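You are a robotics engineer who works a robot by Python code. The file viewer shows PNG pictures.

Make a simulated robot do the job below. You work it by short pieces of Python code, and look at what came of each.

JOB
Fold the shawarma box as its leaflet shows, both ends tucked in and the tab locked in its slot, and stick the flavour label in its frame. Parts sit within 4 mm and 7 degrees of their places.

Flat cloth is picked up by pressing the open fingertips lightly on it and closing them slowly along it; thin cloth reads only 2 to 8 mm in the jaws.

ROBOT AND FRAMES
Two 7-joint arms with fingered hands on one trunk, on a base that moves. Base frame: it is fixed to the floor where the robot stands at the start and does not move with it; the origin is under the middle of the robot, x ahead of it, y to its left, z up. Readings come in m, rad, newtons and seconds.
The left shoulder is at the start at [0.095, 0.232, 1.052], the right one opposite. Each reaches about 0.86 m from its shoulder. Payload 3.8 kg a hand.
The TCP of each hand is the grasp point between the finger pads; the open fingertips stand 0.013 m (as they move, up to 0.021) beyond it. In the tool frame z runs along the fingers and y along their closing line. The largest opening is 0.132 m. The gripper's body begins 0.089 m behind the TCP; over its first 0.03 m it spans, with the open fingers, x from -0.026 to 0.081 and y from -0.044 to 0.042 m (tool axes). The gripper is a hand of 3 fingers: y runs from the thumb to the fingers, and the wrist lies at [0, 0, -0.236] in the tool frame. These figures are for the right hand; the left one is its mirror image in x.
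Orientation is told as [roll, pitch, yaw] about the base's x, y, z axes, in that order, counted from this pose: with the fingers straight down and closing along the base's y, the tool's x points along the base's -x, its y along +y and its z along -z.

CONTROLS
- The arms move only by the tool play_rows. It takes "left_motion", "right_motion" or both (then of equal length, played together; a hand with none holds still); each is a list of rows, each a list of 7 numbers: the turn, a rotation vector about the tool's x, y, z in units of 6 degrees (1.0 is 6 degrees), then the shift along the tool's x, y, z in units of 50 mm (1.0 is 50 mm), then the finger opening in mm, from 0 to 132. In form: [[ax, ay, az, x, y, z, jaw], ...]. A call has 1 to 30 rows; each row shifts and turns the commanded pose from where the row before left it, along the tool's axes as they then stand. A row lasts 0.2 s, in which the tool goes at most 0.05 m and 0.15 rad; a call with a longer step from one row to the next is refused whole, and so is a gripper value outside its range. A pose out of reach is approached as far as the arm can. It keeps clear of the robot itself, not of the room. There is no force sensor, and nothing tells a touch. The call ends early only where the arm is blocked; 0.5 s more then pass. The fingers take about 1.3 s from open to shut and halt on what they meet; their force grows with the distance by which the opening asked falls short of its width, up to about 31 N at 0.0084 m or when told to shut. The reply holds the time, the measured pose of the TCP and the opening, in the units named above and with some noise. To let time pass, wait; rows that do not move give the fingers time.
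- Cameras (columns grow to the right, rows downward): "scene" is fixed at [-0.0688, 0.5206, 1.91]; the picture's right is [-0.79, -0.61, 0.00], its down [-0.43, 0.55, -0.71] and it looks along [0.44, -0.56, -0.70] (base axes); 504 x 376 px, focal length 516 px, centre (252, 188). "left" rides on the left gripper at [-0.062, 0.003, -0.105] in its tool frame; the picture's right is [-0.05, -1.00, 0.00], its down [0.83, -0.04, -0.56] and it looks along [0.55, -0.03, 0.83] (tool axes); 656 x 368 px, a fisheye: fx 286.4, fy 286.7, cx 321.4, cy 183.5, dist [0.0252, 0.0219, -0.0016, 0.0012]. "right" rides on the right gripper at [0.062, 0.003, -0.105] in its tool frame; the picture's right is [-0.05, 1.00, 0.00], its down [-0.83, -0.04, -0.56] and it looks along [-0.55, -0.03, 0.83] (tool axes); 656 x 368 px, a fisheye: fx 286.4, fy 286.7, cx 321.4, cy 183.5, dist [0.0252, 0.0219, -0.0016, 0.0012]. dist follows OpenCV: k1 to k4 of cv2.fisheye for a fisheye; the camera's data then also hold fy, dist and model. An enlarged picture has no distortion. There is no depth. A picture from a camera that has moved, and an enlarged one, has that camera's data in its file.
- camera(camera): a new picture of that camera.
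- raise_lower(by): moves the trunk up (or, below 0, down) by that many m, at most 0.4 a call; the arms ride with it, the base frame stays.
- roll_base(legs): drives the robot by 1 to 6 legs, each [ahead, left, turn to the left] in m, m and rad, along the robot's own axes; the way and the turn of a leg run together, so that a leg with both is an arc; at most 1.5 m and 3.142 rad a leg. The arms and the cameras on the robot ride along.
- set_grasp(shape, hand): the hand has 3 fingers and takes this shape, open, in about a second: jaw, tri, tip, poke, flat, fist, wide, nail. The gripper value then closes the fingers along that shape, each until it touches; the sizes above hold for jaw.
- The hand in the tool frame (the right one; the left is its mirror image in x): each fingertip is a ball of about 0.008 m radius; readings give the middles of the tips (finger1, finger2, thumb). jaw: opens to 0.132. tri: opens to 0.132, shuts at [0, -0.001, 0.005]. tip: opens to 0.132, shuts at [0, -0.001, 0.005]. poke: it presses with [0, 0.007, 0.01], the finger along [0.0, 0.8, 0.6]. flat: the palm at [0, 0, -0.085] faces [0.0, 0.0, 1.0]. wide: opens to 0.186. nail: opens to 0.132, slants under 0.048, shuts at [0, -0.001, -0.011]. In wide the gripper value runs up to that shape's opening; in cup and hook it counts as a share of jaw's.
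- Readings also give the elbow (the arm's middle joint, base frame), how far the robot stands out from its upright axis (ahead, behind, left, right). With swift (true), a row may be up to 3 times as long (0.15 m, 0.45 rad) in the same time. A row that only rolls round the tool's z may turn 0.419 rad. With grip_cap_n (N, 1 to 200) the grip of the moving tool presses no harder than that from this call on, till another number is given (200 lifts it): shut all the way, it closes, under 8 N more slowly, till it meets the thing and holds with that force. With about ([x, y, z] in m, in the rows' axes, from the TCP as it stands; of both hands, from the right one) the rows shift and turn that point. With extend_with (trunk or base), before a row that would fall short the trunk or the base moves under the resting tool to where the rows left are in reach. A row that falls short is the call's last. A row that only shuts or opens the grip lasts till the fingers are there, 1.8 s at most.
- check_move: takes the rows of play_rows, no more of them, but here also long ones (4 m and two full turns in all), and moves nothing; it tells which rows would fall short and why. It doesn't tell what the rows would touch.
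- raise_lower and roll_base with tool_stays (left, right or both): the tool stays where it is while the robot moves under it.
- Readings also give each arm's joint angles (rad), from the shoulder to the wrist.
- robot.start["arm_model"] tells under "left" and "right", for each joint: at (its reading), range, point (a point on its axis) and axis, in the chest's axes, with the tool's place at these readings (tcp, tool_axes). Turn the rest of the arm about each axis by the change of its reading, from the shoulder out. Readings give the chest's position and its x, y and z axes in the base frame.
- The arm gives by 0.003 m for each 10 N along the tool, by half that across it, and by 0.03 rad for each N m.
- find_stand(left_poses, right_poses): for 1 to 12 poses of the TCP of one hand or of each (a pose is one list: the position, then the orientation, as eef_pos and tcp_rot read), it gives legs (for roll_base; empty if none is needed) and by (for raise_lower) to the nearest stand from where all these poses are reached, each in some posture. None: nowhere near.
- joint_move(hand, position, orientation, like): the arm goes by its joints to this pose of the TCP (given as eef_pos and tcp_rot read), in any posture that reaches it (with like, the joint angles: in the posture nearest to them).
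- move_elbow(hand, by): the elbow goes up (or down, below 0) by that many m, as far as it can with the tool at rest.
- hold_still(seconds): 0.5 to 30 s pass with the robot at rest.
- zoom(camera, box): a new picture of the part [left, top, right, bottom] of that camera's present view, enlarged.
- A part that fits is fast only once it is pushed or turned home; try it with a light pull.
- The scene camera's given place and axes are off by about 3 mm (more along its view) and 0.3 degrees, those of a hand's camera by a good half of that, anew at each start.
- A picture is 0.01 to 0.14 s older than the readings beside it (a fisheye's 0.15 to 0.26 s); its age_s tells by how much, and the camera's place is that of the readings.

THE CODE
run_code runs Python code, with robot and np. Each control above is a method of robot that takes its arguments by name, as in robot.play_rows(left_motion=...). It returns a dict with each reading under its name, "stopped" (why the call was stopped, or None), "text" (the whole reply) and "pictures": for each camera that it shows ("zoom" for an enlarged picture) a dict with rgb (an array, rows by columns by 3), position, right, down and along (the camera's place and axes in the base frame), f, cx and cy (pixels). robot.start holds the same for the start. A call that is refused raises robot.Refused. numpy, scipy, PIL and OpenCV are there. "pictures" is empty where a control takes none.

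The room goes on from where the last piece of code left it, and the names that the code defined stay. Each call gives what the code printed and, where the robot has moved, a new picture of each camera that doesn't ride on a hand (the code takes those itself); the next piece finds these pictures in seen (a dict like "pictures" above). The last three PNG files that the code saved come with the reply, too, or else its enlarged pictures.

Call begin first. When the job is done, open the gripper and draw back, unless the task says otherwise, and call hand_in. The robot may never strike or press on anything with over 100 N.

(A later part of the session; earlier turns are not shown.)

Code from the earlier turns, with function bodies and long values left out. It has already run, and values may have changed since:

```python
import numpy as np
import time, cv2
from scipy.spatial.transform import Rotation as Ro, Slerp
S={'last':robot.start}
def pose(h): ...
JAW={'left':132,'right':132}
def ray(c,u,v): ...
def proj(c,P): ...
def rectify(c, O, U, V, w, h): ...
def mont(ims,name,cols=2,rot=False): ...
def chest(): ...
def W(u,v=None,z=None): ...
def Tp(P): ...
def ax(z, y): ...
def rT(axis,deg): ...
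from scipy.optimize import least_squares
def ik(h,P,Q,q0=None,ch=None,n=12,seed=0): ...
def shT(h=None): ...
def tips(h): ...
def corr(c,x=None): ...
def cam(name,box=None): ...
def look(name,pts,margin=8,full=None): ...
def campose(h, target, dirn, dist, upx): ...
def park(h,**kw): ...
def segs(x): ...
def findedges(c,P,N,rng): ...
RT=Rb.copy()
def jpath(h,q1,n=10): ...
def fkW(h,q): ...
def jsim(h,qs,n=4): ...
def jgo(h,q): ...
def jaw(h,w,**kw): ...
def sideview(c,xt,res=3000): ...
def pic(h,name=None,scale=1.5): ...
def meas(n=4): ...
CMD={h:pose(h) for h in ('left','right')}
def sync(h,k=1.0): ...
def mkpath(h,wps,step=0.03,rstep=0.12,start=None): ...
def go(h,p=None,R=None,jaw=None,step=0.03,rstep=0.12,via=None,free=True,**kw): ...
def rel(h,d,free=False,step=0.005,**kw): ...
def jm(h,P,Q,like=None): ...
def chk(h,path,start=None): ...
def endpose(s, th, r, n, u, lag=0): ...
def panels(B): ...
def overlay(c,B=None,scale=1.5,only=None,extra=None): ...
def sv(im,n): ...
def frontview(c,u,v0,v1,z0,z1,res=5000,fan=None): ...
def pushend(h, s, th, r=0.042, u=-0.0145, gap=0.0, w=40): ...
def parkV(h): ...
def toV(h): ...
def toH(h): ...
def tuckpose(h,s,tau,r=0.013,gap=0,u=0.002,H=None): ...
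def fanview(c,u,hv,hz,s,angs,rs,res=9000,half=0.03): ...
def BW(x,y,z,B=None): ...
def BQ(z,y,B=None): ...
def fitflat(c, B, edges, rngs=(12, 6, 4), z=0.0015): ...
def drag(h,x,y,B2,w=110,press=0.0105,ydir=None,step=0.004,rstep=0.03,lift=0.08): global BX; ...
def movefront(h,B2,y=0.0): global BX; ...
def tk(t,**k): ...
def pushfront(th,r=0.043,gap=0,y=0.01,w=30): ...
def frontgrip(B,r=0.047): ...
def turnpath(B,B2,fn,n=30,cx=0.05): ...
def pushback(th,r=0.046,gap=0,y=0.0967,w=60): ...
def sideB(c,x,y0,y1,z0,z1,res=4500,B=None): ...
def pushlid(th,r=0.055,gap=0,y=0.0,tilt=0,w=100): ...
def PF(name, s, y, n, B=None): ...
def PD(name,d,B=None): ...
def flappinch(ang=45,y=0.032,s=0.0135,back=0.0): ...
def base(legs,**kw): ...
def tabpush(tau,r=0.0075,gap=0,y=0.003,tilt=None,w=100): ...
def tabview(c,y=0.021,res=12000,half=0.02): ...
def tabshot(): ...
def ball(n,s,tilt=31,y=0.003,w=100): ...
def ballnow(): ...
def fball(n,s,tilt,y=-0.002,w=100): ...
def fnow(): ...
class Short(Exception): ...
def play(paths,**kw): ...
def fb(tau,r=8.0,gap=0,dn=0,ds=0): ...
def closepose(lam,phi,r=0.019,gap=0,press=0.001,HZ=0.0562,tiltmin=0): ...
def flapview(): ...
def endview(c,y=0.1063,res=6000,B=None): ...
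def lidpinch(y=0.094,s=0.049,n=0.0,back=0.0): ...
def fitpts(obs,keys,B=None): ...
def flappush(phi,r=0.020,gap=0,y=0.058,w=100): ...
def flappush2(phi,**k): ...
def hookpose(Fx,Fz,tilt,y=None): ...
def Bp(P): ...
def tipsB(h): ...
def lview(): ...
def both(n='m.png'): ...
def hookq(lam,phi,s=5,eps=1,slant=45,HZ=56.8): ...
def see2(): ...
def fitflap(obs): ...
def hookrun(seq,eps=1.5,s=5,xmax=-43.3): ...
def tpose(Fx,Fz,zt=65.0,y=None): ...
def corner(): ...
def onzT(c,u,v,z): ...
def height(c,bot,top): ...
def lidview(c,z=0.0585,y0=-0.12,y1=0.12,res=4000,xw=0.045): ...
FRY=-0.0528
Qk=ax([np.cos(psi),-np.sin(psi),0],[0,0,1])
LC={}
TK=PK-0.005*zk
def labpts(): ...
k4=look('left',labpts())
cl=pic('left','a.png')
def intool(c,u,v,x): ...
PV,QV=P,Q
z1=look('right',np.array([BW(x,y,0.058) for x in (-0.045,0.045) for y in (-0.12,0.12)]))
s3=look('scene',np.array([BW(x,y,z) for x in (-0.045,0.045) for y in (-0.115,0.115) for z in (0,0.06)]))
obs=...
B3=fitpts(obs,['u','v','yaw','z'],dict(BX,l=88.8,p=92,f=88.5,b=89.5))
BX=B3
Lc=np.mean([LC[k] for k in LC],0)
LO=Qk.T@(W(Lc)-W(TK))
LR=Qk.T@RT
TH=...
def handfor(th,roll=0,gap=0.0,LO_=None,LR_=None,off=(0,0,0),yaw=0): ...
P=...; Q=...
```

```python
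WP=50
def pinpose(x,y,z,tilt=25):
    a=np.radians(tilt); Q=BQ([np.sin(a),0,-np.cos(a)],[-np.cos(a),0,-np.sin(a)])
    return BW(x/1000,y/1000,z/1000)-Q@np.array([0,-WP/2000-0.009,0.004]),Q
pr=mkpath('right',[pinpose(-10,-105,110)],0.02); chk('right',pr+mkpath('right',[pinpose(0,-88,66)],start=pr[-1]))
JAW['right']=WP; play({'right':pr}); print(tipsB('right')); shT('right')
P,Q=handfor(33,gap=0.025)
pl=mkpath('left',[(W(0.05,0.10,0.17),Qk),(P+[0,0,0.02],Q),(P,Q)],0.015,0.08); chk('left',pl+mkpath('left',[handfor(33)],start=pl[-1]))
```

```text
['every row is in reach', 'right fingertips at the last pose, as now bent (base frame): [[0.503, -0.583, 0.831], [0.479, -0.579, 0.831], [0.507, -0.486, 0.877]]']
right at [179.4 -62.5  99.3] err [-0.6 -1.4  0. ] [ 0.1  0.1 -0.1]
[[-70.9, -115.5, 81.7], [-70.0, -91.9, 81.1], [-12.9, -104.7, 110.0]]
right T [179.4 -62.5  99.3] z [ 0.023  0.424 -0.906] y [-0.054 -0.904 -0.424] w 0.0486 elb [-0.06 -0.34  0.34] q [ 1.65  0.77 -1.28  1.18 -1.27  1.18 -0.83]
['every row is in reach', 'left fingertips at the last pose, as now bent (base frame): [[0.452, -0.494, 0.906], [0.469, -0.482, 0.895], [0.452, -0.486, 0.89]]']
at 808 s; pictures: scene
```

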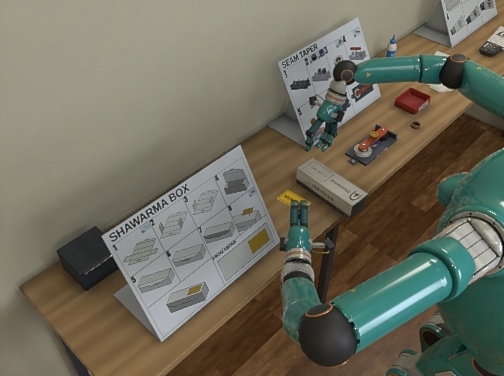

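```python
pl=mkpath('left',[(W(0.04,0.10,0.17),Qk),(P+RT@np.array([-0.02,0.005,0.012]),Q),(P,Q)],0.015,0.08)
play({'left':pl}); shT('left')
def labpts(P_Q=None):
    P,Q=P_Q or pose('left'); return np.array([P+Q@(LO+LR@np.array([a*0.038,b*0.022,0.0003])) for a,b in ((-1,1),(-1,-1),(1,-1),(1,1))])
def frpts(a_=0.0413,b_=0.0245): return np.array([PF('l',0.035-b*b_,FRY-a*a_,0) for a,b in ((-1,1),(-1,-1),(1,-1),(1,1))])
def mark(c,sc=1):
    im=cv2.resize(c['rgb'],None,fx=sc,fy=sc,interpolation=cv2.INTER_CUBIC)
    for pts,col in ((labpts(),(255,0,0)),(frpts(),(0,0,255))):
        for q in (proj(c,pts)+.5)*sc-.5: cv2.circle(im,(int(q[0]*4),int(q[1]*4)),8,col,-1,cv2.LINE_AA,2)
    return im
allp=np.vstack([labpts(),frpts()])
m1=look('right',allp); m2=look('left',allp); m3=look('scene',allp)
sv(mark(m1),'a.png'); sv(mark(m2),'b.png'); sv(mark(m3,2),'c.png')
```

```text
left at [114.4  -2.6 119.5] err [ 0.3 -1.1  0.1] [ 0.1 -0.  -0.2]
left T [114.4  -2.6 119.5] z [ 0.491 -0.806 -0.329] y [ 0.545 -0.01   0.839] w 0.0 elb [-0.11  0.43  0.32] q [ 1.5   1.07 -1.58  1.94  2.6   0.23 -0.7 ]
at 812 s; pictures: scene, a.png, b.png, c.png
```

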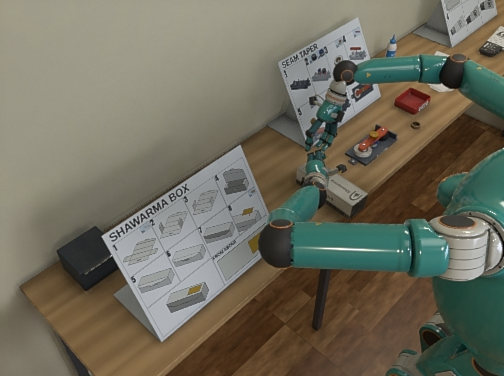

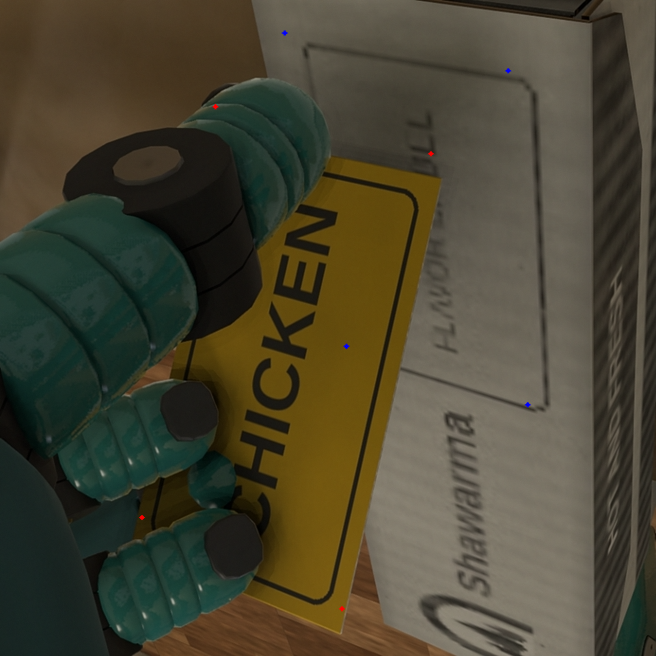

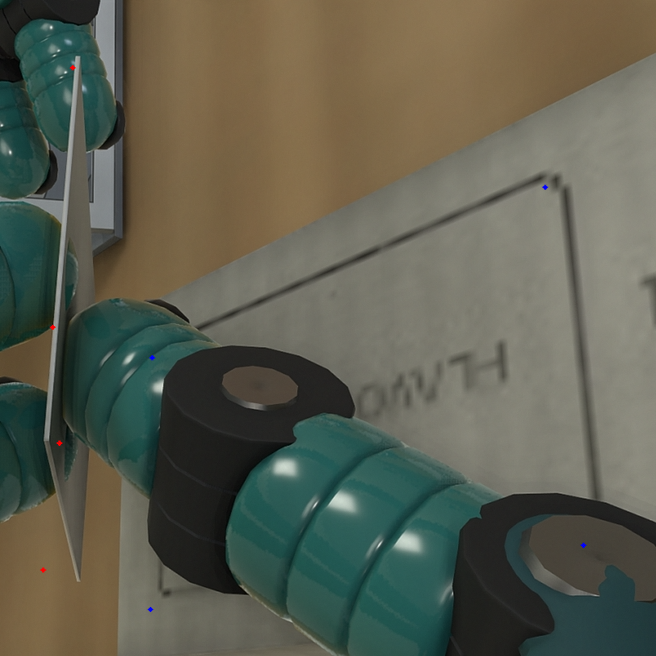

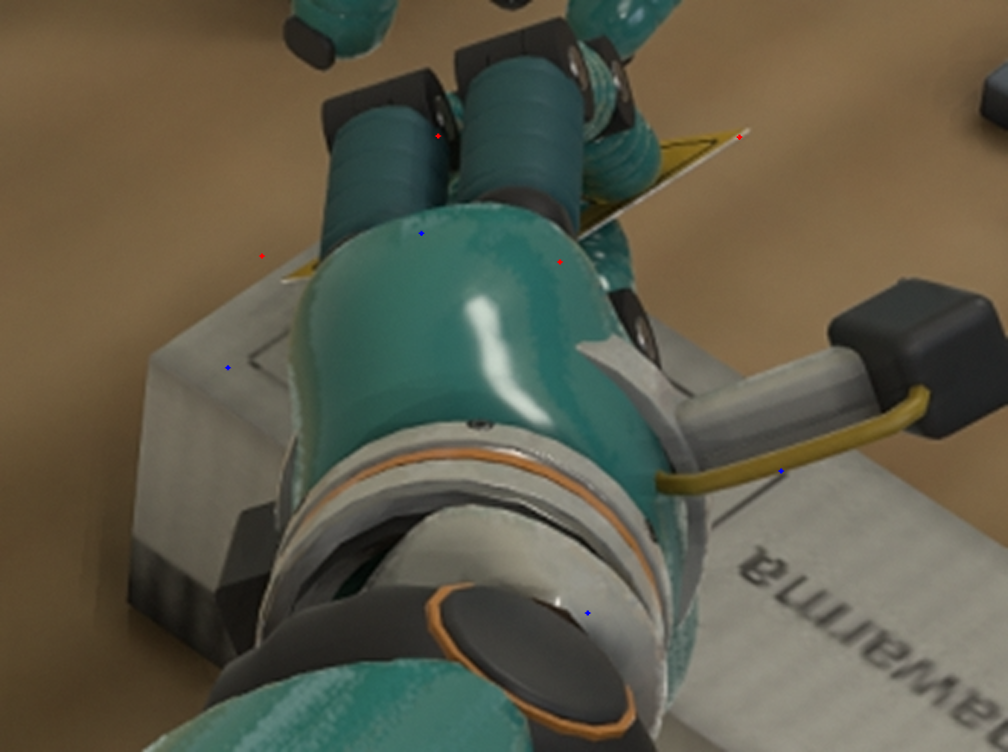

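```python
s4=look('scene',np.array([BW(x,y,z) for x in (-0.045,0.045) for y in (-0.115,0.115) for z in (0,0.06)]))
def mark2(c,sc):
    im=overlay(c,BX,scale=sc,only=['l'])
    for q in (proj(c,frpts())+.5)*sc-.5: cv2.circle(im,(int(q[0]*4),int(q[1]*4)),10,(0,0,255),-1,cv2.LINE_AA,2)
    return im
sv(mark2(s3,2),'a.png'); sv(mark2(s4,2),'b.png'); sv(mark2(z1,1),'c.png')
print(S['last']['robot x, y, heading'],S['last']['chest position'])
```

```text
[-0.0801, -0.4228, -0.11] [-0.0687, -0.4243, 1.1497]
at 812 s; pictures: a.png, b.png, c.png
```

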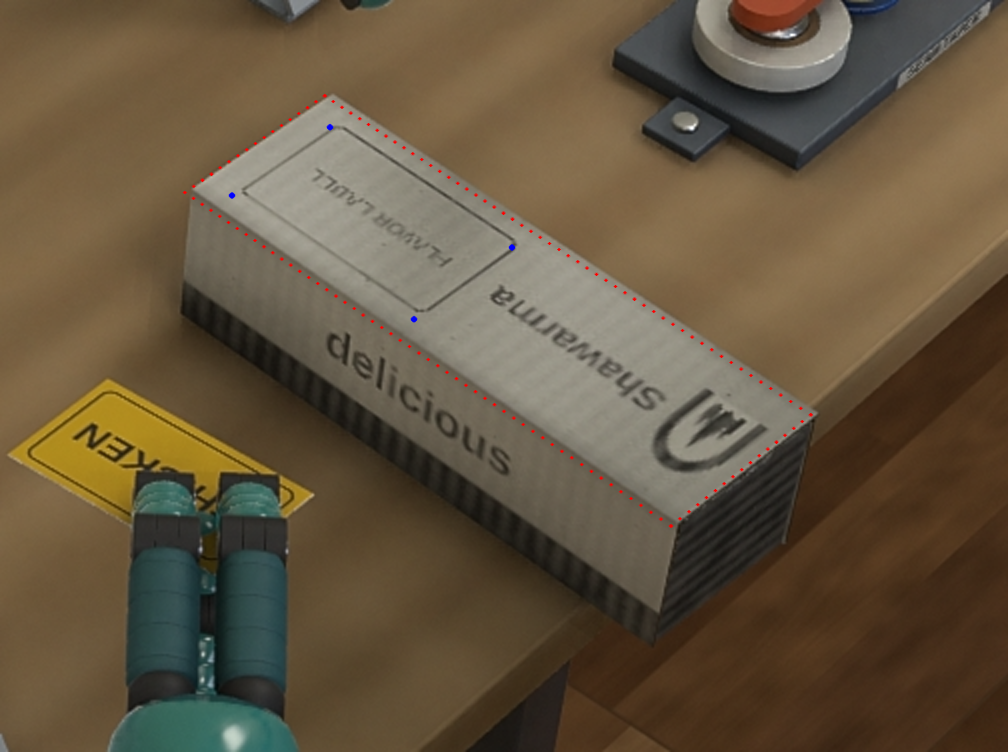

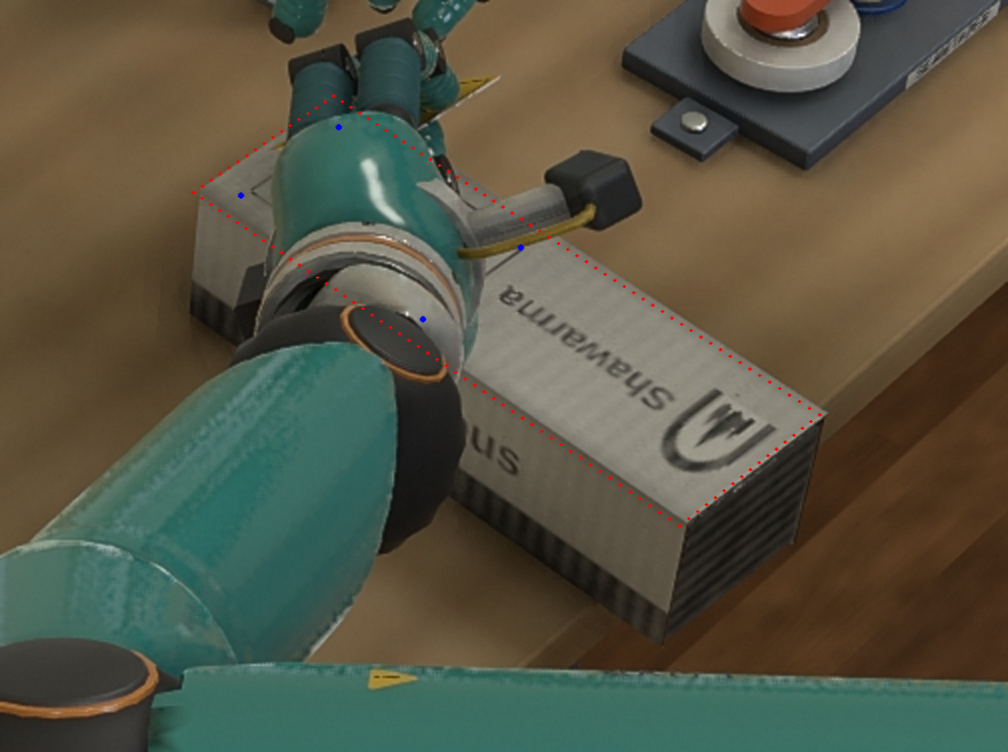

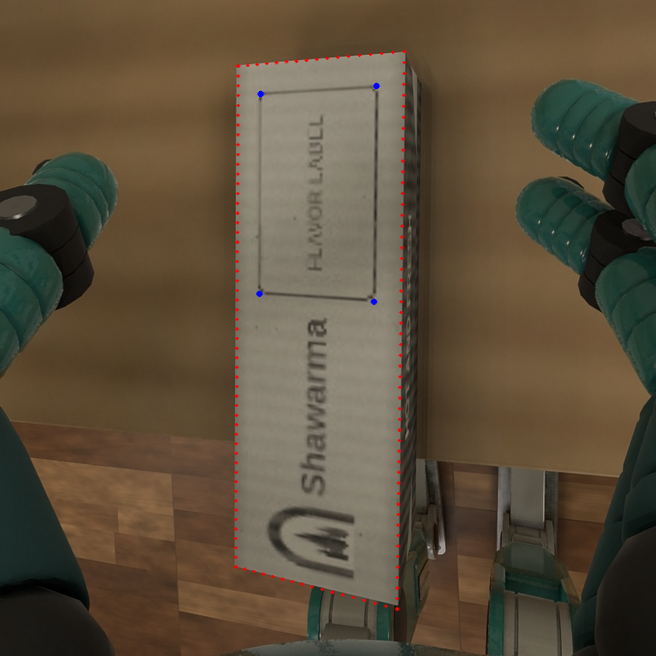

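```python
def lidframe(B=None):
    ex=PD('l',[0,-1,0],B); ez=PD('l',[0,0,-1],B); return PF('l',0.035,FRY,0,B),np.c_[ex,np.cross(ez,ex),ez]
FA,FB=41.3,24.5
def joint(obs,lab0,sig=1.0,prior=(5,5)):
    # obs: (cam,scale,'F'|'L',(a,b) or ((a,b),(a2,b2)) for a line,px)
    cams=[]
    for o in obs:
        if not any(o[0] is c for c in cams): cams.append(o[0])
    C0,R0=lidframe()
    def un(x):
        C=C0+R0@x[0:3]/1000; R=R0@Ro.from_rotvec([0,0,np.radians(x[3])]).as_matrix()
        Cl=lab0[0]+x[4:7]/1000; Rl=Ro.from_rotvec(np.radians(x[7:10])).as_matrix()@lab0[1]; return C,R,Cl,Rl
    def f(x):
        C,R,Cl,Rl=un(x); out=[]
        for c,k,kind,ab,px in obs:
            i=[j for j,cc in enumerate(cams) if cc is c][0]; off=x[10+3*i:13+3*i]/1000
            O,M=(C,R) if kind=='F' else (Cl,Rl); ab=np.atleast_2d(np.array(ab,float))
            q=proj(c,O+off+np.c_[ab/1000,np.zeros(len(ab))]@M.T)*k; px=np.array(px,float); w=1/(1.5*(k if c['name']=='scene' else 1))
            if len(ab)==1: out+=list((q[0]-px)*w)
            else:
                d=q[1]-q[0]; out.append((d[0]*(px-q[0])[1]-d[1]*(px-q[0])[0])/np.linalg.norm(d)*w)
        return np.r_[out,x[10:]/sig,x[4:7]/prior[0],x[7:10]/prior[1],x[0:3]/5,x[3]/2]
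    o=least_squares(f,np.zeros(10+3*len(cams)),loss='soft_l1'); C,R,Cl,Rl=un(o.x); n=len(o.fun)-10-3*len(cams)
    print('res',np.round(o.fun[:n],1)); print('lid shift',np.round(o.x[:4],1),'cam offs',np.round(o.x[10:],1))
    cor=np.array([R.T@(Cl+Rl@np.array([a*0.038,b*0.022,0])-C)*1000 for a,b in ((-1,1),(-1,-1),(1,-1),(1,1))])
    print('label corners in frame NL,NR,FR,FL',np.round(cor,1).tolist())
    return C,R,Cl,Rl,cor
def labpose(): 
    P,Q=pose('left'); return P+Q@(LO+LR@np.array([0,0,0.0003])),Q@LR
obs=[(m1,1,'F',(FA,FB),(305,45)),(m1,1,'F',(FA,-FB),(533,80)),(m1,1,'F',(-FA,-FB),(547,410)),(m1,1,'F',(53.5,-35),(594,23)),
(m1,1,'L',(38,-22),(441,178)),(m1,1,'L',(-38,-22),(341,633)),(m1,1,'L',((38,-22),(38,22)),(331,157)),(m1,1,'L',((38,22),(-38,22)),(170,378)),(m1,1,'L',((-38,22),(-38,-22)),(250,597)),
(m2,1,'F',(-FA,-FB),(563,170)),(m2,1,'F',(FA,FB),(164,594)),(m2,1,'F',((FA,-FB),(-FA,-FB)),(200,328)),(m2,1,'F',((-FA,FB),(-FA,-FB)),(597,495)),
(m2,1,'L',(-38,-22),(75,57)),(m2,1,'L',(-38,22),(45,443)),(m2,1,'L',(38,22),(76,580)),
(m3,2,'F',(FA,FB),(249,358)),(m3,2,'L',(-38,-22),(747,129)),(m3,2,'L',(38,22),(282,279)),
(s3,2,'F',(FA,FB),(242,190)),(s3,2,'F',(FA,-FB),(338,124)),(s3,2,'F',(-FA,-FB),(519,243)),(s3,2,'F',(-FA,FB),(424,314))]
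J=joint(obs,labpose())
```

```text
res [ 1.6 -3.2  0.9  0.1  0.   1.5 -2.7  0.3  0.1  0.8 -1.5  0.3 -0.8 -0.2  0.9 -0.4 -0.2 -0.6  0.2 -0.2 -0.4  0.   0.3  0.1 -0.7 -0.   0.4 -0.8  0.6
  1.3 -0.2 -0.1 -0.1 -0.3  0.3  0.4 -0.3  0.5  0.2 -0.5  0.3]
lid shift [-1.  -3.9 -0.9 -0.2] cam offs [-0.5 -0.5  0.1 -0.4  1.4 -0.8  0.3 -0.2  0.2  0.3 -0.2  0.3]
label corners in frame NL,NR,FR,FL [[-26.2, 24.5, 72.2], [-26.6, -19.4, 70.4], [33.2, -18.1, 23.4], [33.6, 25.8, 25.2]]
at 812 s; pictures: none, as the robot has not moved
```

```python
def adopt(J):
    global BX,LO,LR
    C,R,Cl,Rl,_=J; C0,R0=lidframe(); dyaw=np.degrees(Ro.from_matrix(R@R0.T).as_rotvec()[2])
    B=dict(BX,yaw=BX['yaw']+dyaw); d=RT.T@(C-lidframe(B)[0]); BX=dict(B,u=B['u']+d[0],v=B['v']+d[1],z=B['z']+d[2])
    P,Q=CMD['left']; LR=Q.T@Rl; LO=Q.T@(Cl-P)-LR@np.array([0,0,0.0003])
adopt(J); print(BX)
for th in (33,35):
    P,Q=handfor(th); print(th,[(Bp(P+Q@np.array(p)/1000)-[0,0,r]).round().tolist() for p,r in TH[:5]])
P,Q=handfor(35,gap=0.007)
play({'left':mkpath('left',[(P,Q)],0.005,0.04),'right':mkpath('right',[pinpose(-18,-108,95)],0.006)},free=False)
def shots():
    allp=np.vstack([labpts(),frpts()])
    m1=look('right',allp); m2=look('left',allp); sv(mark(m1),'a.png'); sv(mark(m2),'b.png'); return m1,m2
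m1,m2=shots()
```

```text
{'u': np.float64(0.07631712553408976), 'v': np.float64(-0.016348018914636803), 'yaw': np.float64(86.52175917404755), 'z': np.float64(-0.0004716496250041178), 'eL': 91, 'eR': 89, 'tL': 90, 'tR': 93, 'f': 88.5, 'b': 89.5, 'l': 88.8, 'p': 92, 't': 95, 'roll': 0, 'pitch': 0}
33 [[10.0, -38.0, 76.0], [12.0, -31.0, 74.0], [24.0, -21.0, 68.0], [42.0, 4.0, 54.0], [61.0, 17.0, 61.0]]
35 [[10.0, -38.0, 77.0], [12.0, -32.0, 76.0], [24.0, -21.0, 70.0], [42.0, 4.0, 58.0], [61.0, 16.0, 65.0]]
left at [116.4  -6.2  98.3] err [-0.3 -0.8 -1.2] [-0.2  0.5 -0.1]
right at [180.7 -72.7  85.1] err [-0.3  0.6  0.8] [-0.  -0.1  0.1]
at 814 s; pictures: scene, a.png, b.png
```

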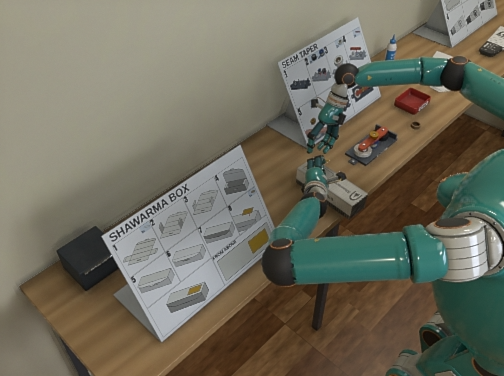

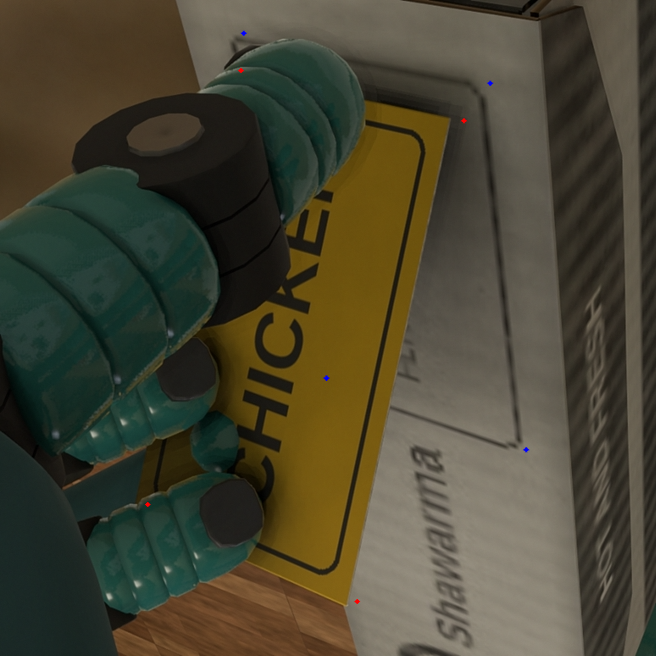

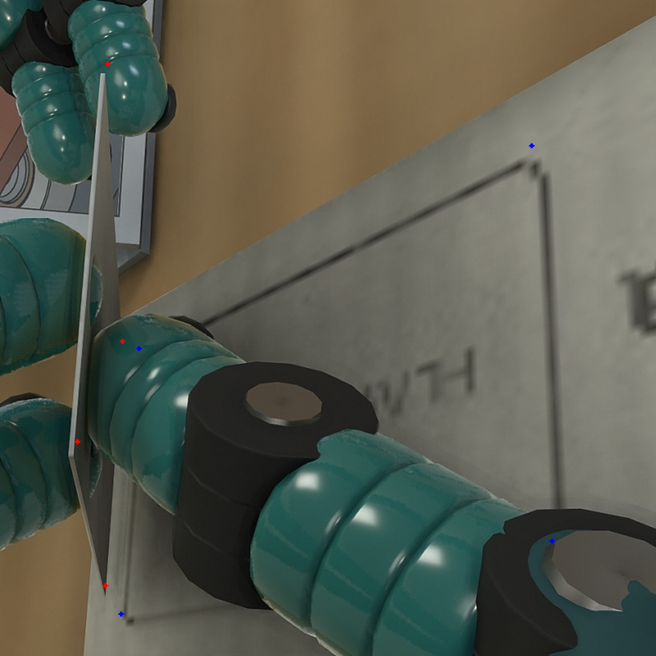

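```python
obs=[(m1,1,'F',(FA,FB),(232,38)),(m1,1,'F',(FA,-FB),(483,84)),(m1,1,'F',(-FA,-FB),(521,449)),(m1,1,'F',(53.5,-35),(541,20)),
(m1,1,'L',(38,-22),(450,117)),(m1,1,'L',(-38,-22),(347,605)),(m1,1,'L',((38,-22),(38,22)),(367,101)),(m1,1,'L',((38,22),(-38,22)),(138,497)),(m1,1,'L',((-38,22),(-38,-22)),(243,561)),
(m2,1,'F',(-FA,-FB),(543,153)),(m2,1,'F',(FA,FB),(126,622)),(m2,1,'F',((FA,-FB),(-FA,-FB)),(207,321)),(m2,1,'F',((-FA,FB),(-FA,-FB)),(559,505)),
(m2,1,'L',(-38,-22),(101,74)),(m2,1,'L',(-38,22),(70,441)),(m2,1,'L',(38,22),(104,594))]
J=joint(obs,labpose())
```

```text
res [ 3.1 -2.8 -0.2 -0.2 -0.1  1.  -1.7  1.2 -0.2  0.   0.2  0.6 -0.5  0.   0.8 -2.   0.2  0.8 -1.5 -0.6 -0.3  0.  -3.5 -0.2  1.   0.1  0.4]
lid shift [-0.2  0.8 -0.2  0.1] cam offs [ 0.2 -0.   1.  -0.2  0.1 -0.9]
label corners in frame NL,NR,FR,FL [[-23.4, 20.6, 51.7], [-22.9, -23.4, 51.4], [38.6, -22.3, 6.8], [38.1, 21.7, 7.1]]
at 814 s; pictures: none, as the robot has not moved
```

```python
adopt(J)
P,Q=handfor(35,gap=-0.0002)
play({'left':mkpath('left',[(P,Q)],0.0015,0.04)},free=False)
play({'right':mkpath('right',[pinpose(-4,-92,82),pinpose(-0.5,-87.5,75)],0.003)},free=False); print(tipsB('right'),tipsB('left'),Bp(lidframe()[0]))
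m1,m2=shots()
```

```text
left at [115.3  -5.6  92. ] err [-0.8 -1.3  0.1] [-0.   0.3  0.2]
right at [162.5 -54.1  64.7] err [ 0.9 -0.3  0.4] [-0.  -0.1  0. ]
[[-60.8, -100.3, 46.9], [-61.6, -76.7, 47.0], [-0.5, -88.4, 74.9]] [[1.6, -36.1, 101.7], [16.3, -51.7, 91.0], [8.9, -37.3, 85.4]] [ -0.5 -52.8  57.8]
at 818 s; pictures: scene, a.png, b.png
```

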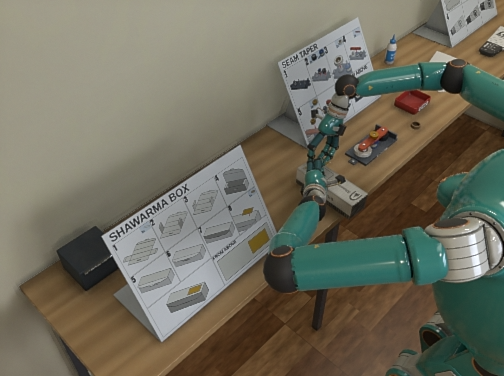

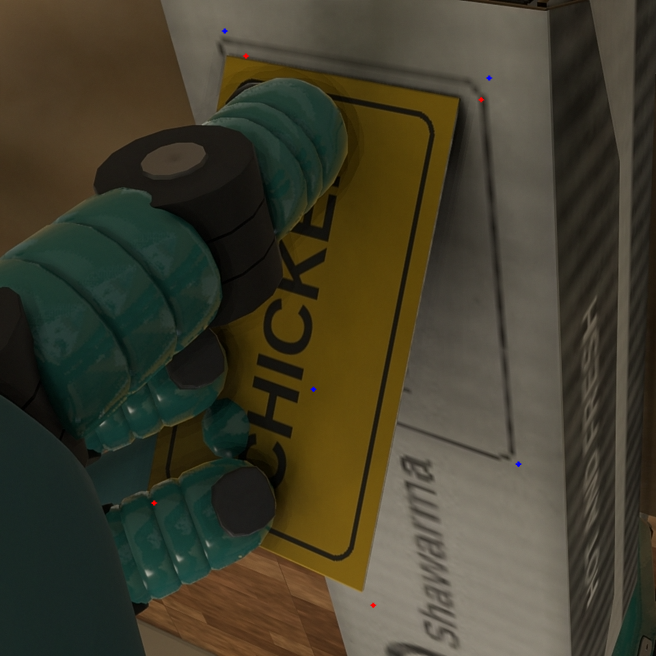

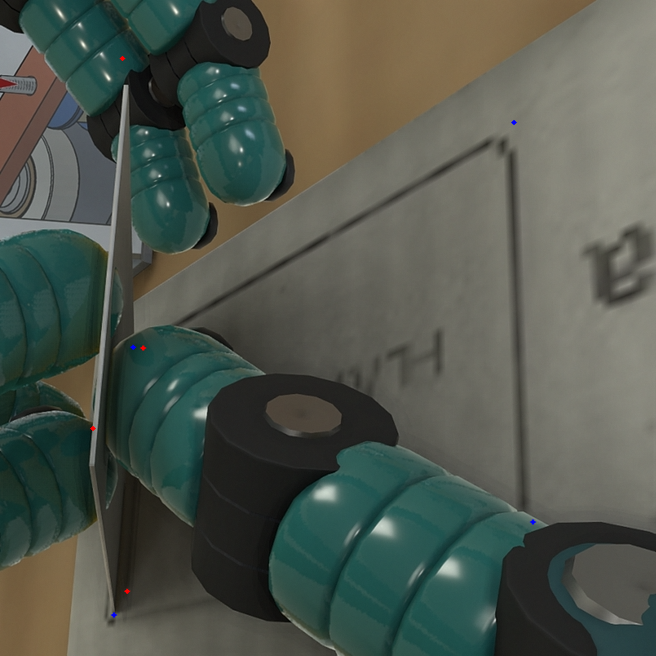

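```python
obs=[(m1,1,'F',(FA,FB),(219,39)),(m1,1,'F',(FA,-FB),(484,83)),(m1,1,'F',(-FA,-FB),(513,462)),(m1,1,'F',(53.5,-35),(549,10)),
(m1,1,'L',(38,-22),(459,98)),(m1,1,'L',(38,22),(227,56)),(m1,1,'L',(-38,-22),(362,590)),(m1,1,'L',((38,22),(-38,22)),(152,470)),(m1,1,'L',((-38,22),(-38,-22)),(265,549)),
(m2,1,'F',(-FA,-FB),(509,131)),(m2,1,'F',(FA,FB),(107,622)),(m2,1,'F',((FA,-FB),(-FA,-FB)),(183,320)),(m2,1,'F',((-FA,FB),(-FA,-FB)),(524,508)),
(m2,1,'L',(-38,-22),(124,85)),(m2,1,'L',(-38,22),(91,460)),(m2,1,'L',(38,22),(112,614))]
J=joint(obs,labpose())
def frview(c,z=0.0,res=7000):
    C,R=lidframe(); O=C+R@np.array([0.06,0.04,z]); return rectify(c,O,R@np.array([0,-0.08,0]),R@np.array([-0.115,0,0]),int(0.08*res),int(0.115*res))
sv(frview(m1),'a.png')
```

```text
res [ 2.3 -3.2 -0.1 -0.5 -0.   0.9 -0.8  1.3 -0.4 -0.4 -0.3 -0.3  0.4  1.4  0.2  0.4 -0.5 -0.   0.3 -0.1 -0.1 -0.2  0.2 -0.4 -0.3  0.7  0.6 -0.3]
lid shift [-0.5  1.3  0.2 -0.2] cam offs [-0.6  0.1 -0.7  0.6  0.1  0.8]
label corners in frame NL,NR,FR,FL [[-25.2, 22.8, 43.2], [-24.9, -21.2, 42.7], [38.4, -20.4, 0.6], [38.0, 23.6, 1.0]]
at 818 s; pictures: a.png
```

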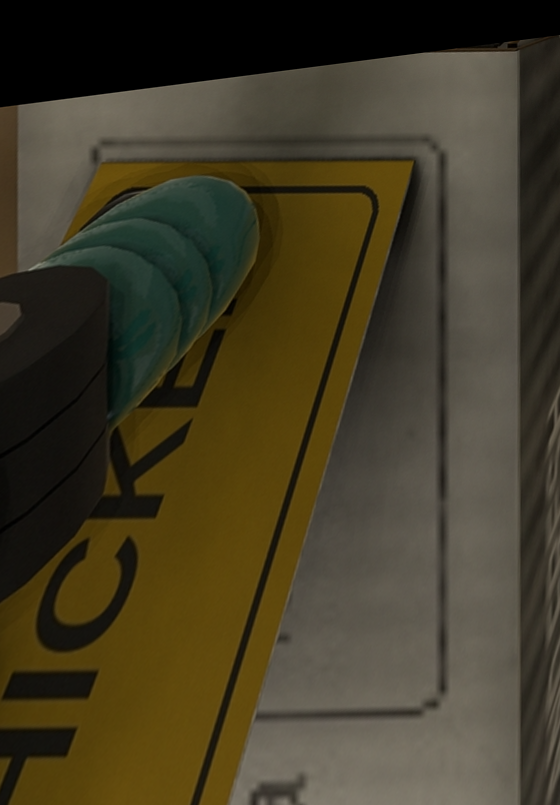

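```python
C,R=lidframe(); P,Q=CMD['left']
play({'left':[(P+R@np.array([0,0,0.0015]),Q),(P+R@np.array([-0.0003,-0.0013,0.0015]),Q),(P+R@np.array([-0.0003,-0.0013,0.0007]),Q),(P+R@np.array([-0.0003,-0.0013,0.0]),Q)]},free=False)
BX=dict(BX,v=BX['v']+0.0010,u=BX['u']-0.0004)
m1,m2=shots(); sv(frview(m1),'a.png')
```

```text
left at [114.8  -6.8  92.6] err [-1.  -1.2  0.7] [-0.   0.3  0.2]
at 819 s; pictures: scene, b.png, a.png
```

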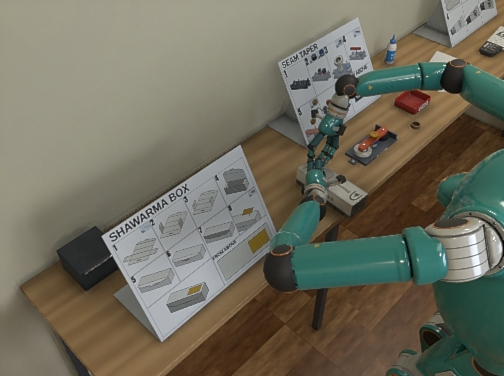

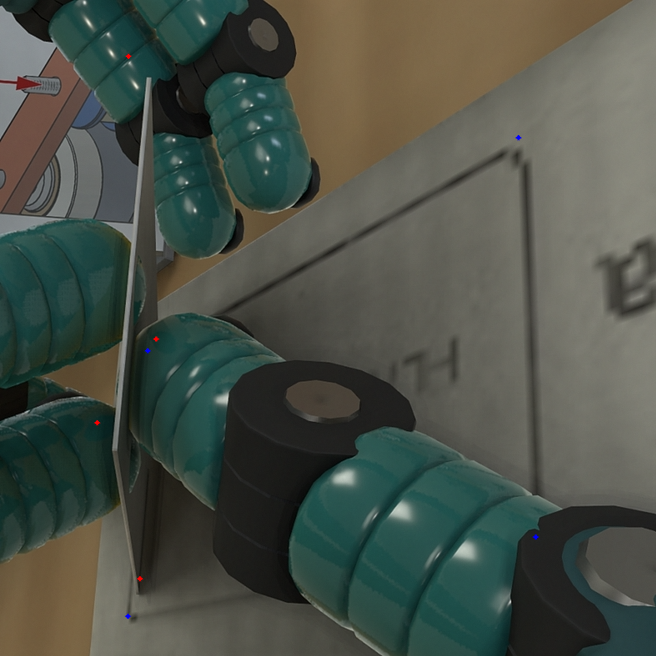

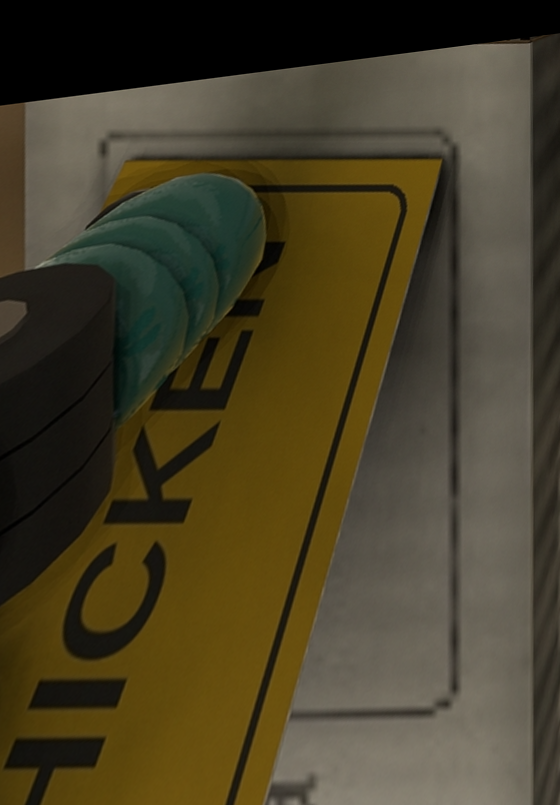

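```python
play({'right':mkpath('right',[pinpose(-0.5,-85.5,74),pinpose(-0.5,-85.5,68.6)],0.0012)},free=False); print(tipsB('right'))
m1=look('right',np.vstack([labpts(),frpts()])); ims=[frview(m1)]
r=jaw('left',9,grip_cap_n=6); print(r['left_gripper_width'],tipsB('left'))
play({'right':mkpath('right',[pinpose(-0.5,-85.5,67.5)],0.0012)},free=False); print(tipsB('right'))
m1,m2=shots(); ims.append(frview(m1)); mont(ims,'a.png')
```

```text
right at [160.8 -53.2  60.6] err [ 1.6 -0.5  2.7] [ 0.1 -0.2 -0.3]
[[-61.0, -98.9, 42.7], [-61.7, -75.2, 42.7], [0.1, -87.7, 71.0]]
0.0088 [[0.3, -39.6, 107.7], [14.8, -56.1, 99.0], [7.2, -33.5, 81.5]]
right at [160.5 -52.9  59.4] err [ 1.3 -0.3  2.6] [ 0.3 -0.2 -0.3]
[[-60.7, -98.5, 41.5], [-61.4, -74.9, 41.5], [-0.1, -86.9, 70.4]]
at 823 s; pictures: scene, b.png, a.png
```

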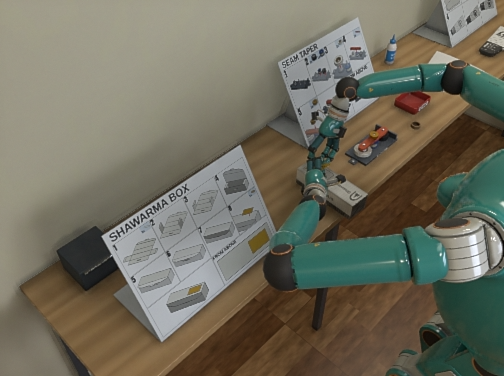

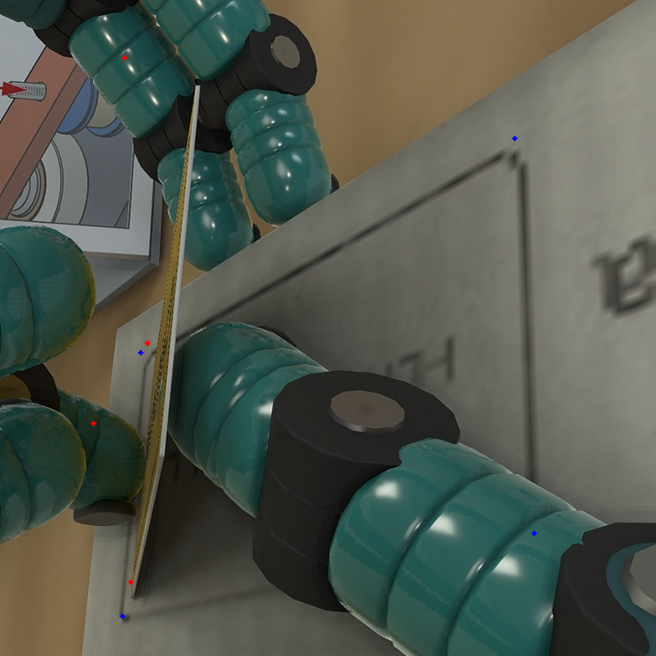

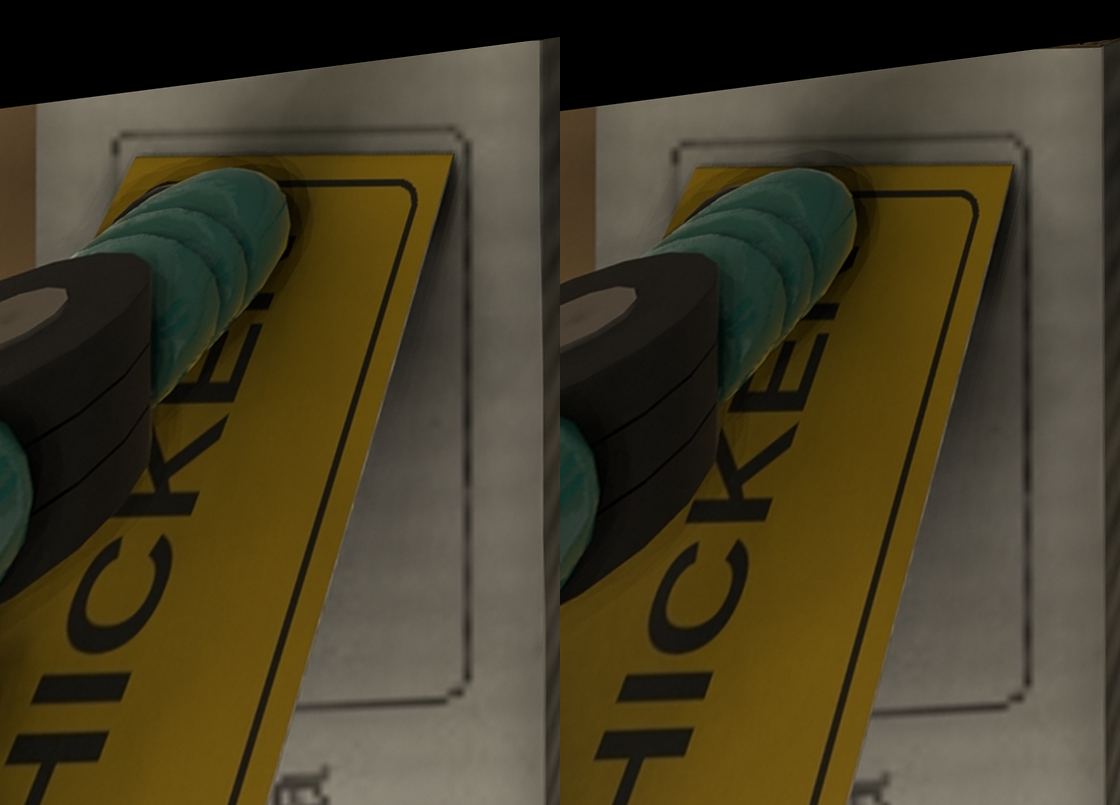

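```python
C,R=lidframe(); P0,Q0=CMD['left']
def wd(d0,d1,z0,z1,n):
    L=[(P0+R@np.array([-d/1000,0,0.0015*min(1,d/4)]),Q0) for d in np.linspace(d0,d1,n+1)[1:]]
    Rr=[pinpose(-0.5,-85.5,z) for z in np.linspace(z0,z1,n+1)[1:]]
    play({'left':L,'right':Rr},free=False); print(tipsB('right')[2],tipsB('left')[2])
def fr(h): return look(h,frpts(0.055,0.036))
ims=[];im2=[]
wd(0,9,67.5,67.0,6); ims.append(frview(fr('right'))); im2.append(fr('left')['rgb'])
wd(9,16,67.0,66.3,5); ims.append(frview(fr('right'))); im2.append(fr('left')['rgb'])
mont(ims,'a.png'); mont(im2,'b.png')
```

```text
left at [105.3  -6.5  94.5] err [-1.5 -1.5  1.1] [-0.1  0.2  0.2]
right at [160.  -52.4  58. ] err [0.8 0.3 1.7] [ 0.  -0.1 -0.1]
[0.5, -86.3, 68.8] [5.7, -24.7, 82.5]
left at [100.8  -5.4  93.5] err [ 1.1 -0.8  0.1] [-0.1  0.3  0.2]
right at [160.  -52.6  58.4] err [0.8 0.1 2.8] [ 0.  -0.1 -0.1]
[-0.1, -87.3, 68.0] [6.5, -20.2, 81.5]
at 826 s; pictures: scene, a.png, b.png
```

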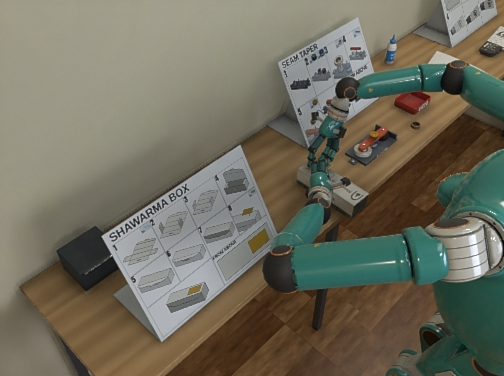

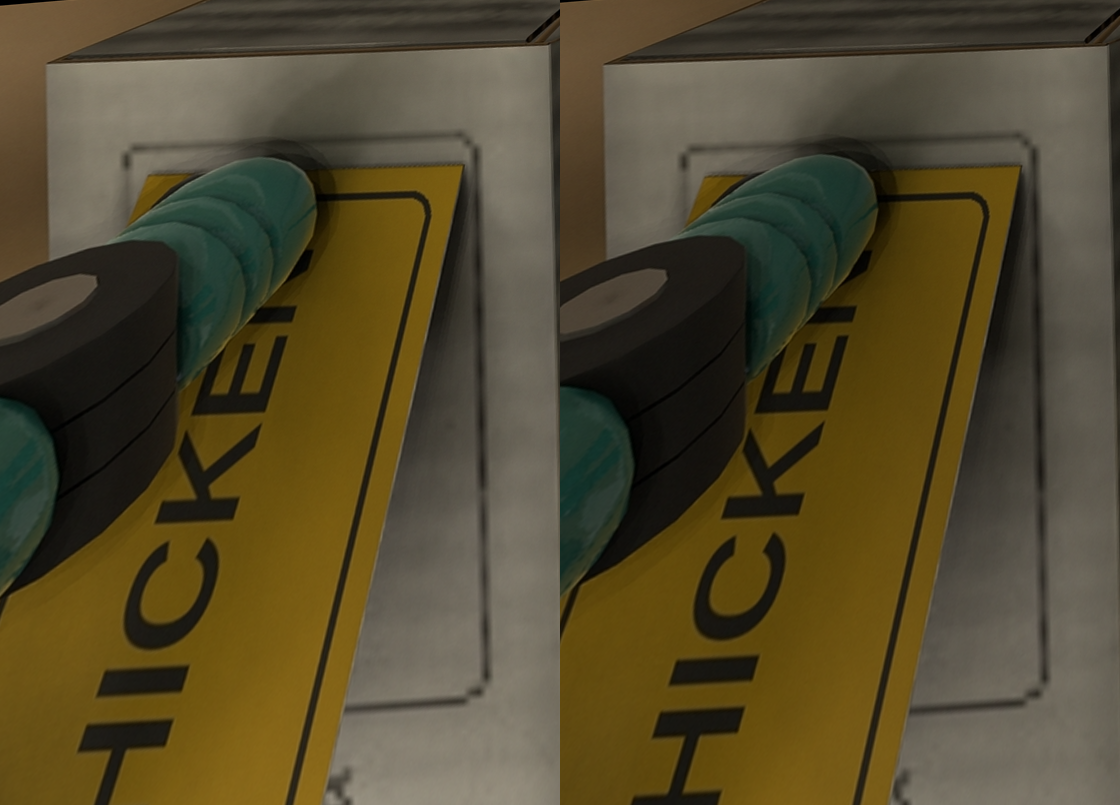

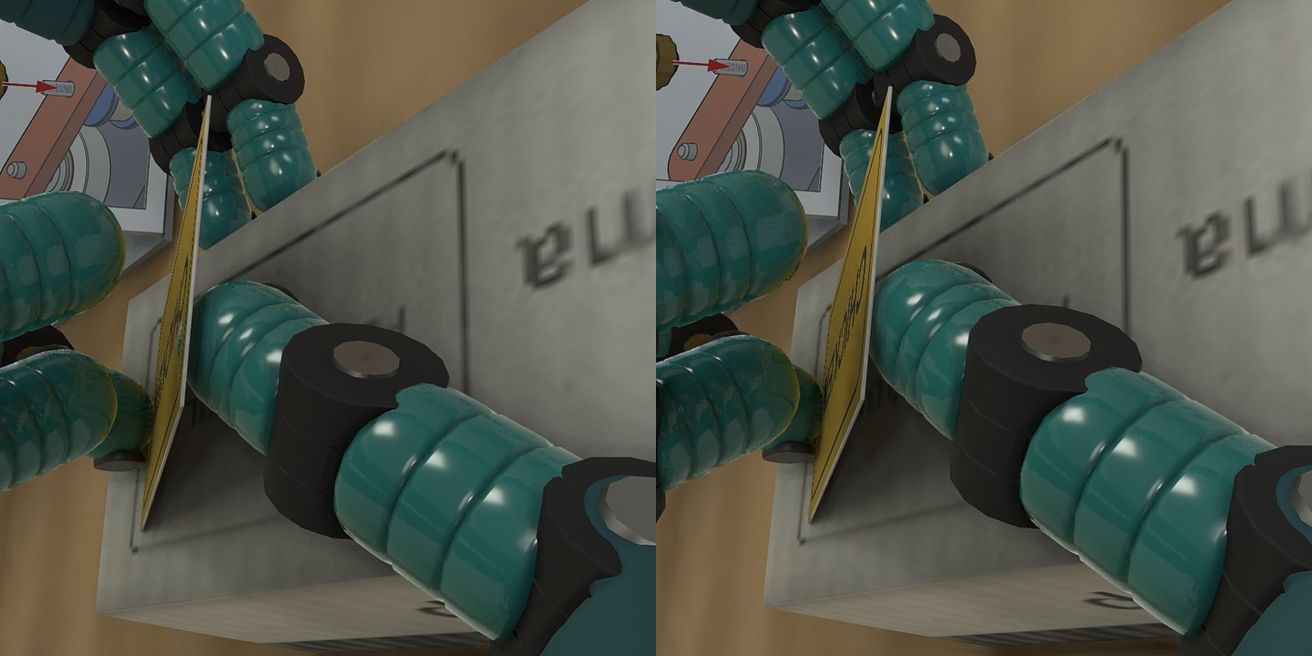

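```python
ims=[];im2=[]
wd(16,24,66.3,65.6,8); ims.append(frview(fr('right'))); im2.append(fr('left')['rgb'])
wd(24,36,65.6,65.0,8); ims.append(frview(fr('right'))); im2.append(fr('left')['rgb'])
mont(ims,'a.png'); mont(im2,'b.png')
```

```text
left at [90.7 -3.8 93.9] err [-1.1  0.4  0.5] [-0.1  0.3  0.2]
right at [160.2 -52.6  56.4] err [1.  0.  1.5] [ 0.1 -0.1 -0.1]
[-0.6, -86.6, 67.6] [7.5, -10.0, 81.9]
left at [79.6 -5.4 93.8] err [-0.2 -2.   0.4] [-0.1  0.3  0.2]
right at [159.6 -52.8  56. ] err [ 0.5 -0.2  1.7] [ 0.  -0.1 -0.1]
[-0.8, -86.0, 67.1] [5.2, 1.0, 80.1]
at 830 s; pictures: scene, a.png, b.png
```

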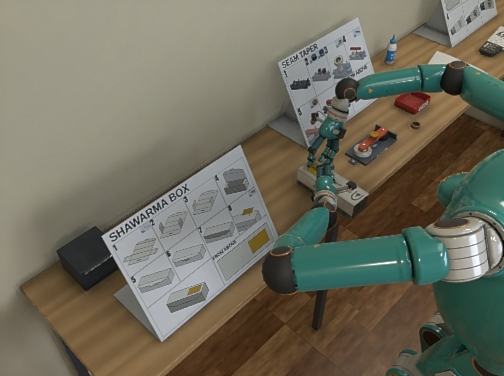

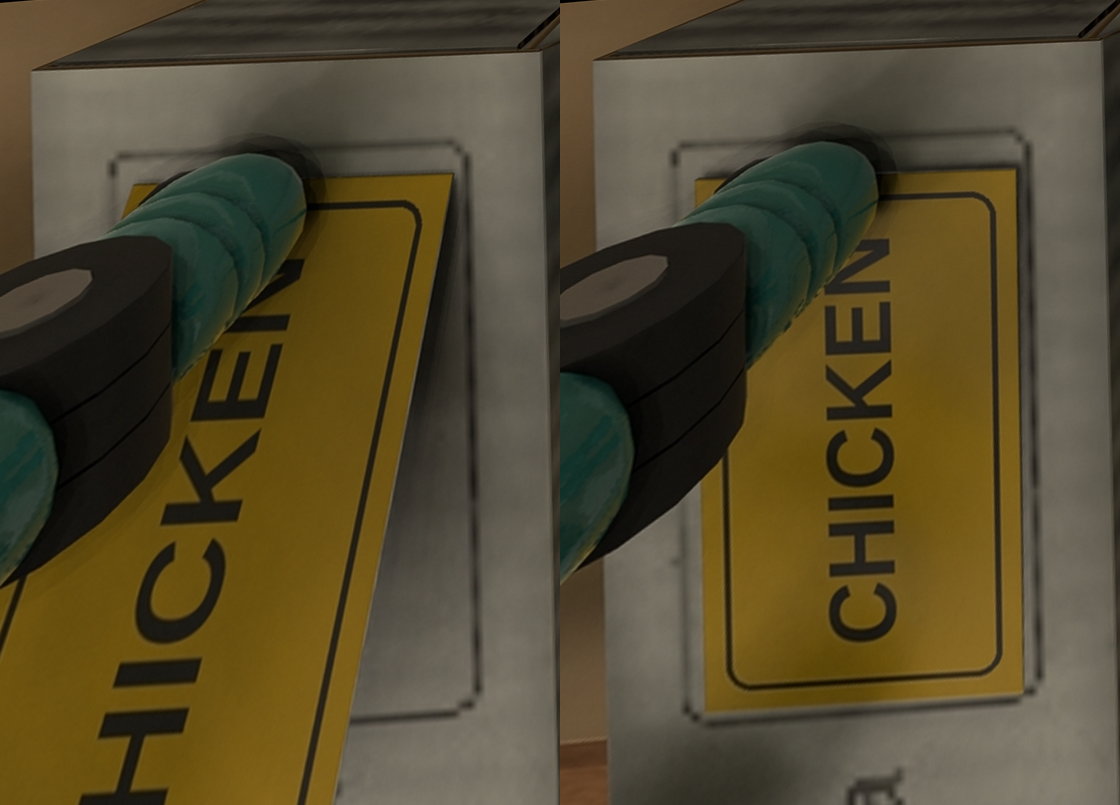

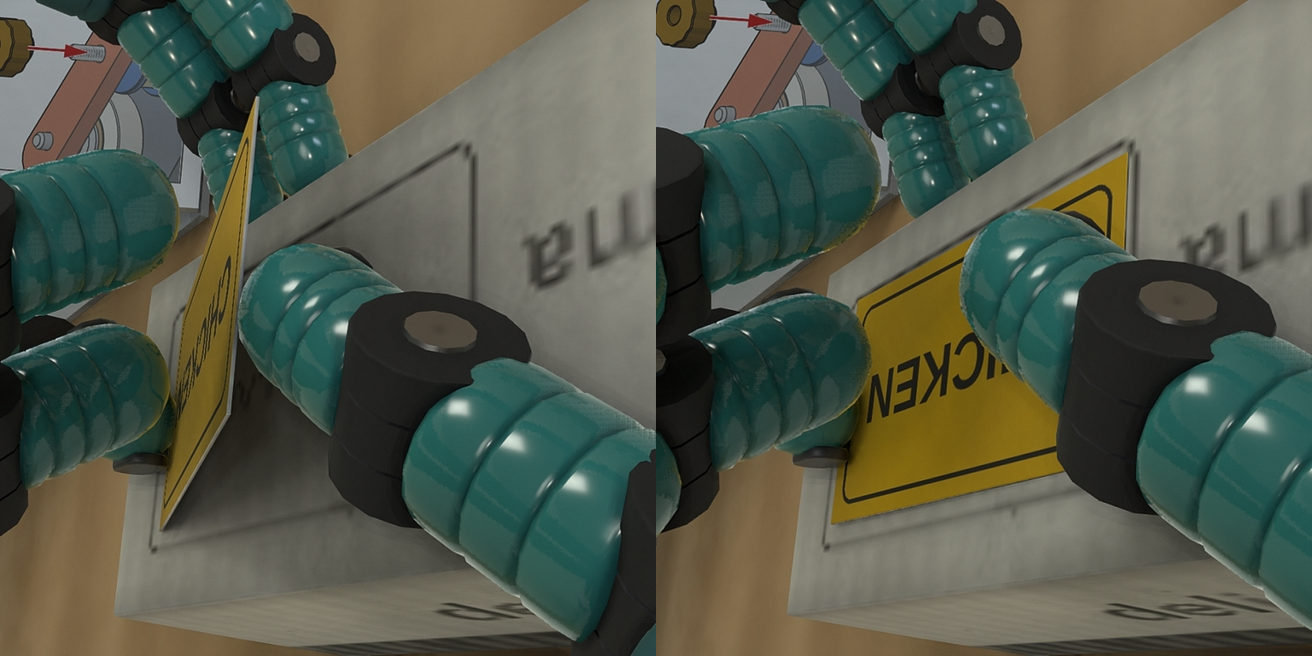

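```python
P,Q=CMD['left']
play({'left':mkpath('left',[(P+RT@np.array([-0.01,0.01,0.02]),Q),(P+RT@np.array([-0.04,0.06,0.05]),Q)],0.01)},free=True)
play({'right':mkpath('right',[pinpose(-0.5,-85.5,70)],0.001)+mkpath('right',[pinpose(-5,-88,100)],0.008,start=pinpose(-0.5,-85.5,70))},free=True)
go('right',PV,QV,jaw=90,step=0.02)
m1=fr('right'); sv(frview(m1),'a.png'); shT('left')
z1=look('right',np.array([BW(x,y,0.058) for x in (-0.045,0.045) for y in (-0.12,0.12)])); sv(z1['rgb'],'b.png')
```

```text
left at [ 38.5  55.4 144.7] err [-1.3 -1.1  1.3] [-0.1  0.2  0.2]
right at [161.5 -55.5  91.8] err [0.  1.8 2.5] [-0.  -0.1 -0.1]
right at [126.2 -53.2 159.9] err [0.1 0.1 0. ] [ 0.1 -0.2  0.1]
left T [ 38.3  55.  144.4] z [ 0.513 -0.821 -0.251] y [0.49  0.04  0.871] w 0.0078 elb [-0.19  0.5   0.32] q [ 1.25  1.33 -1.42  2.25  2.4   0.28 -0.67]
at 837 s; pictures: scene, a.png, b.png
```

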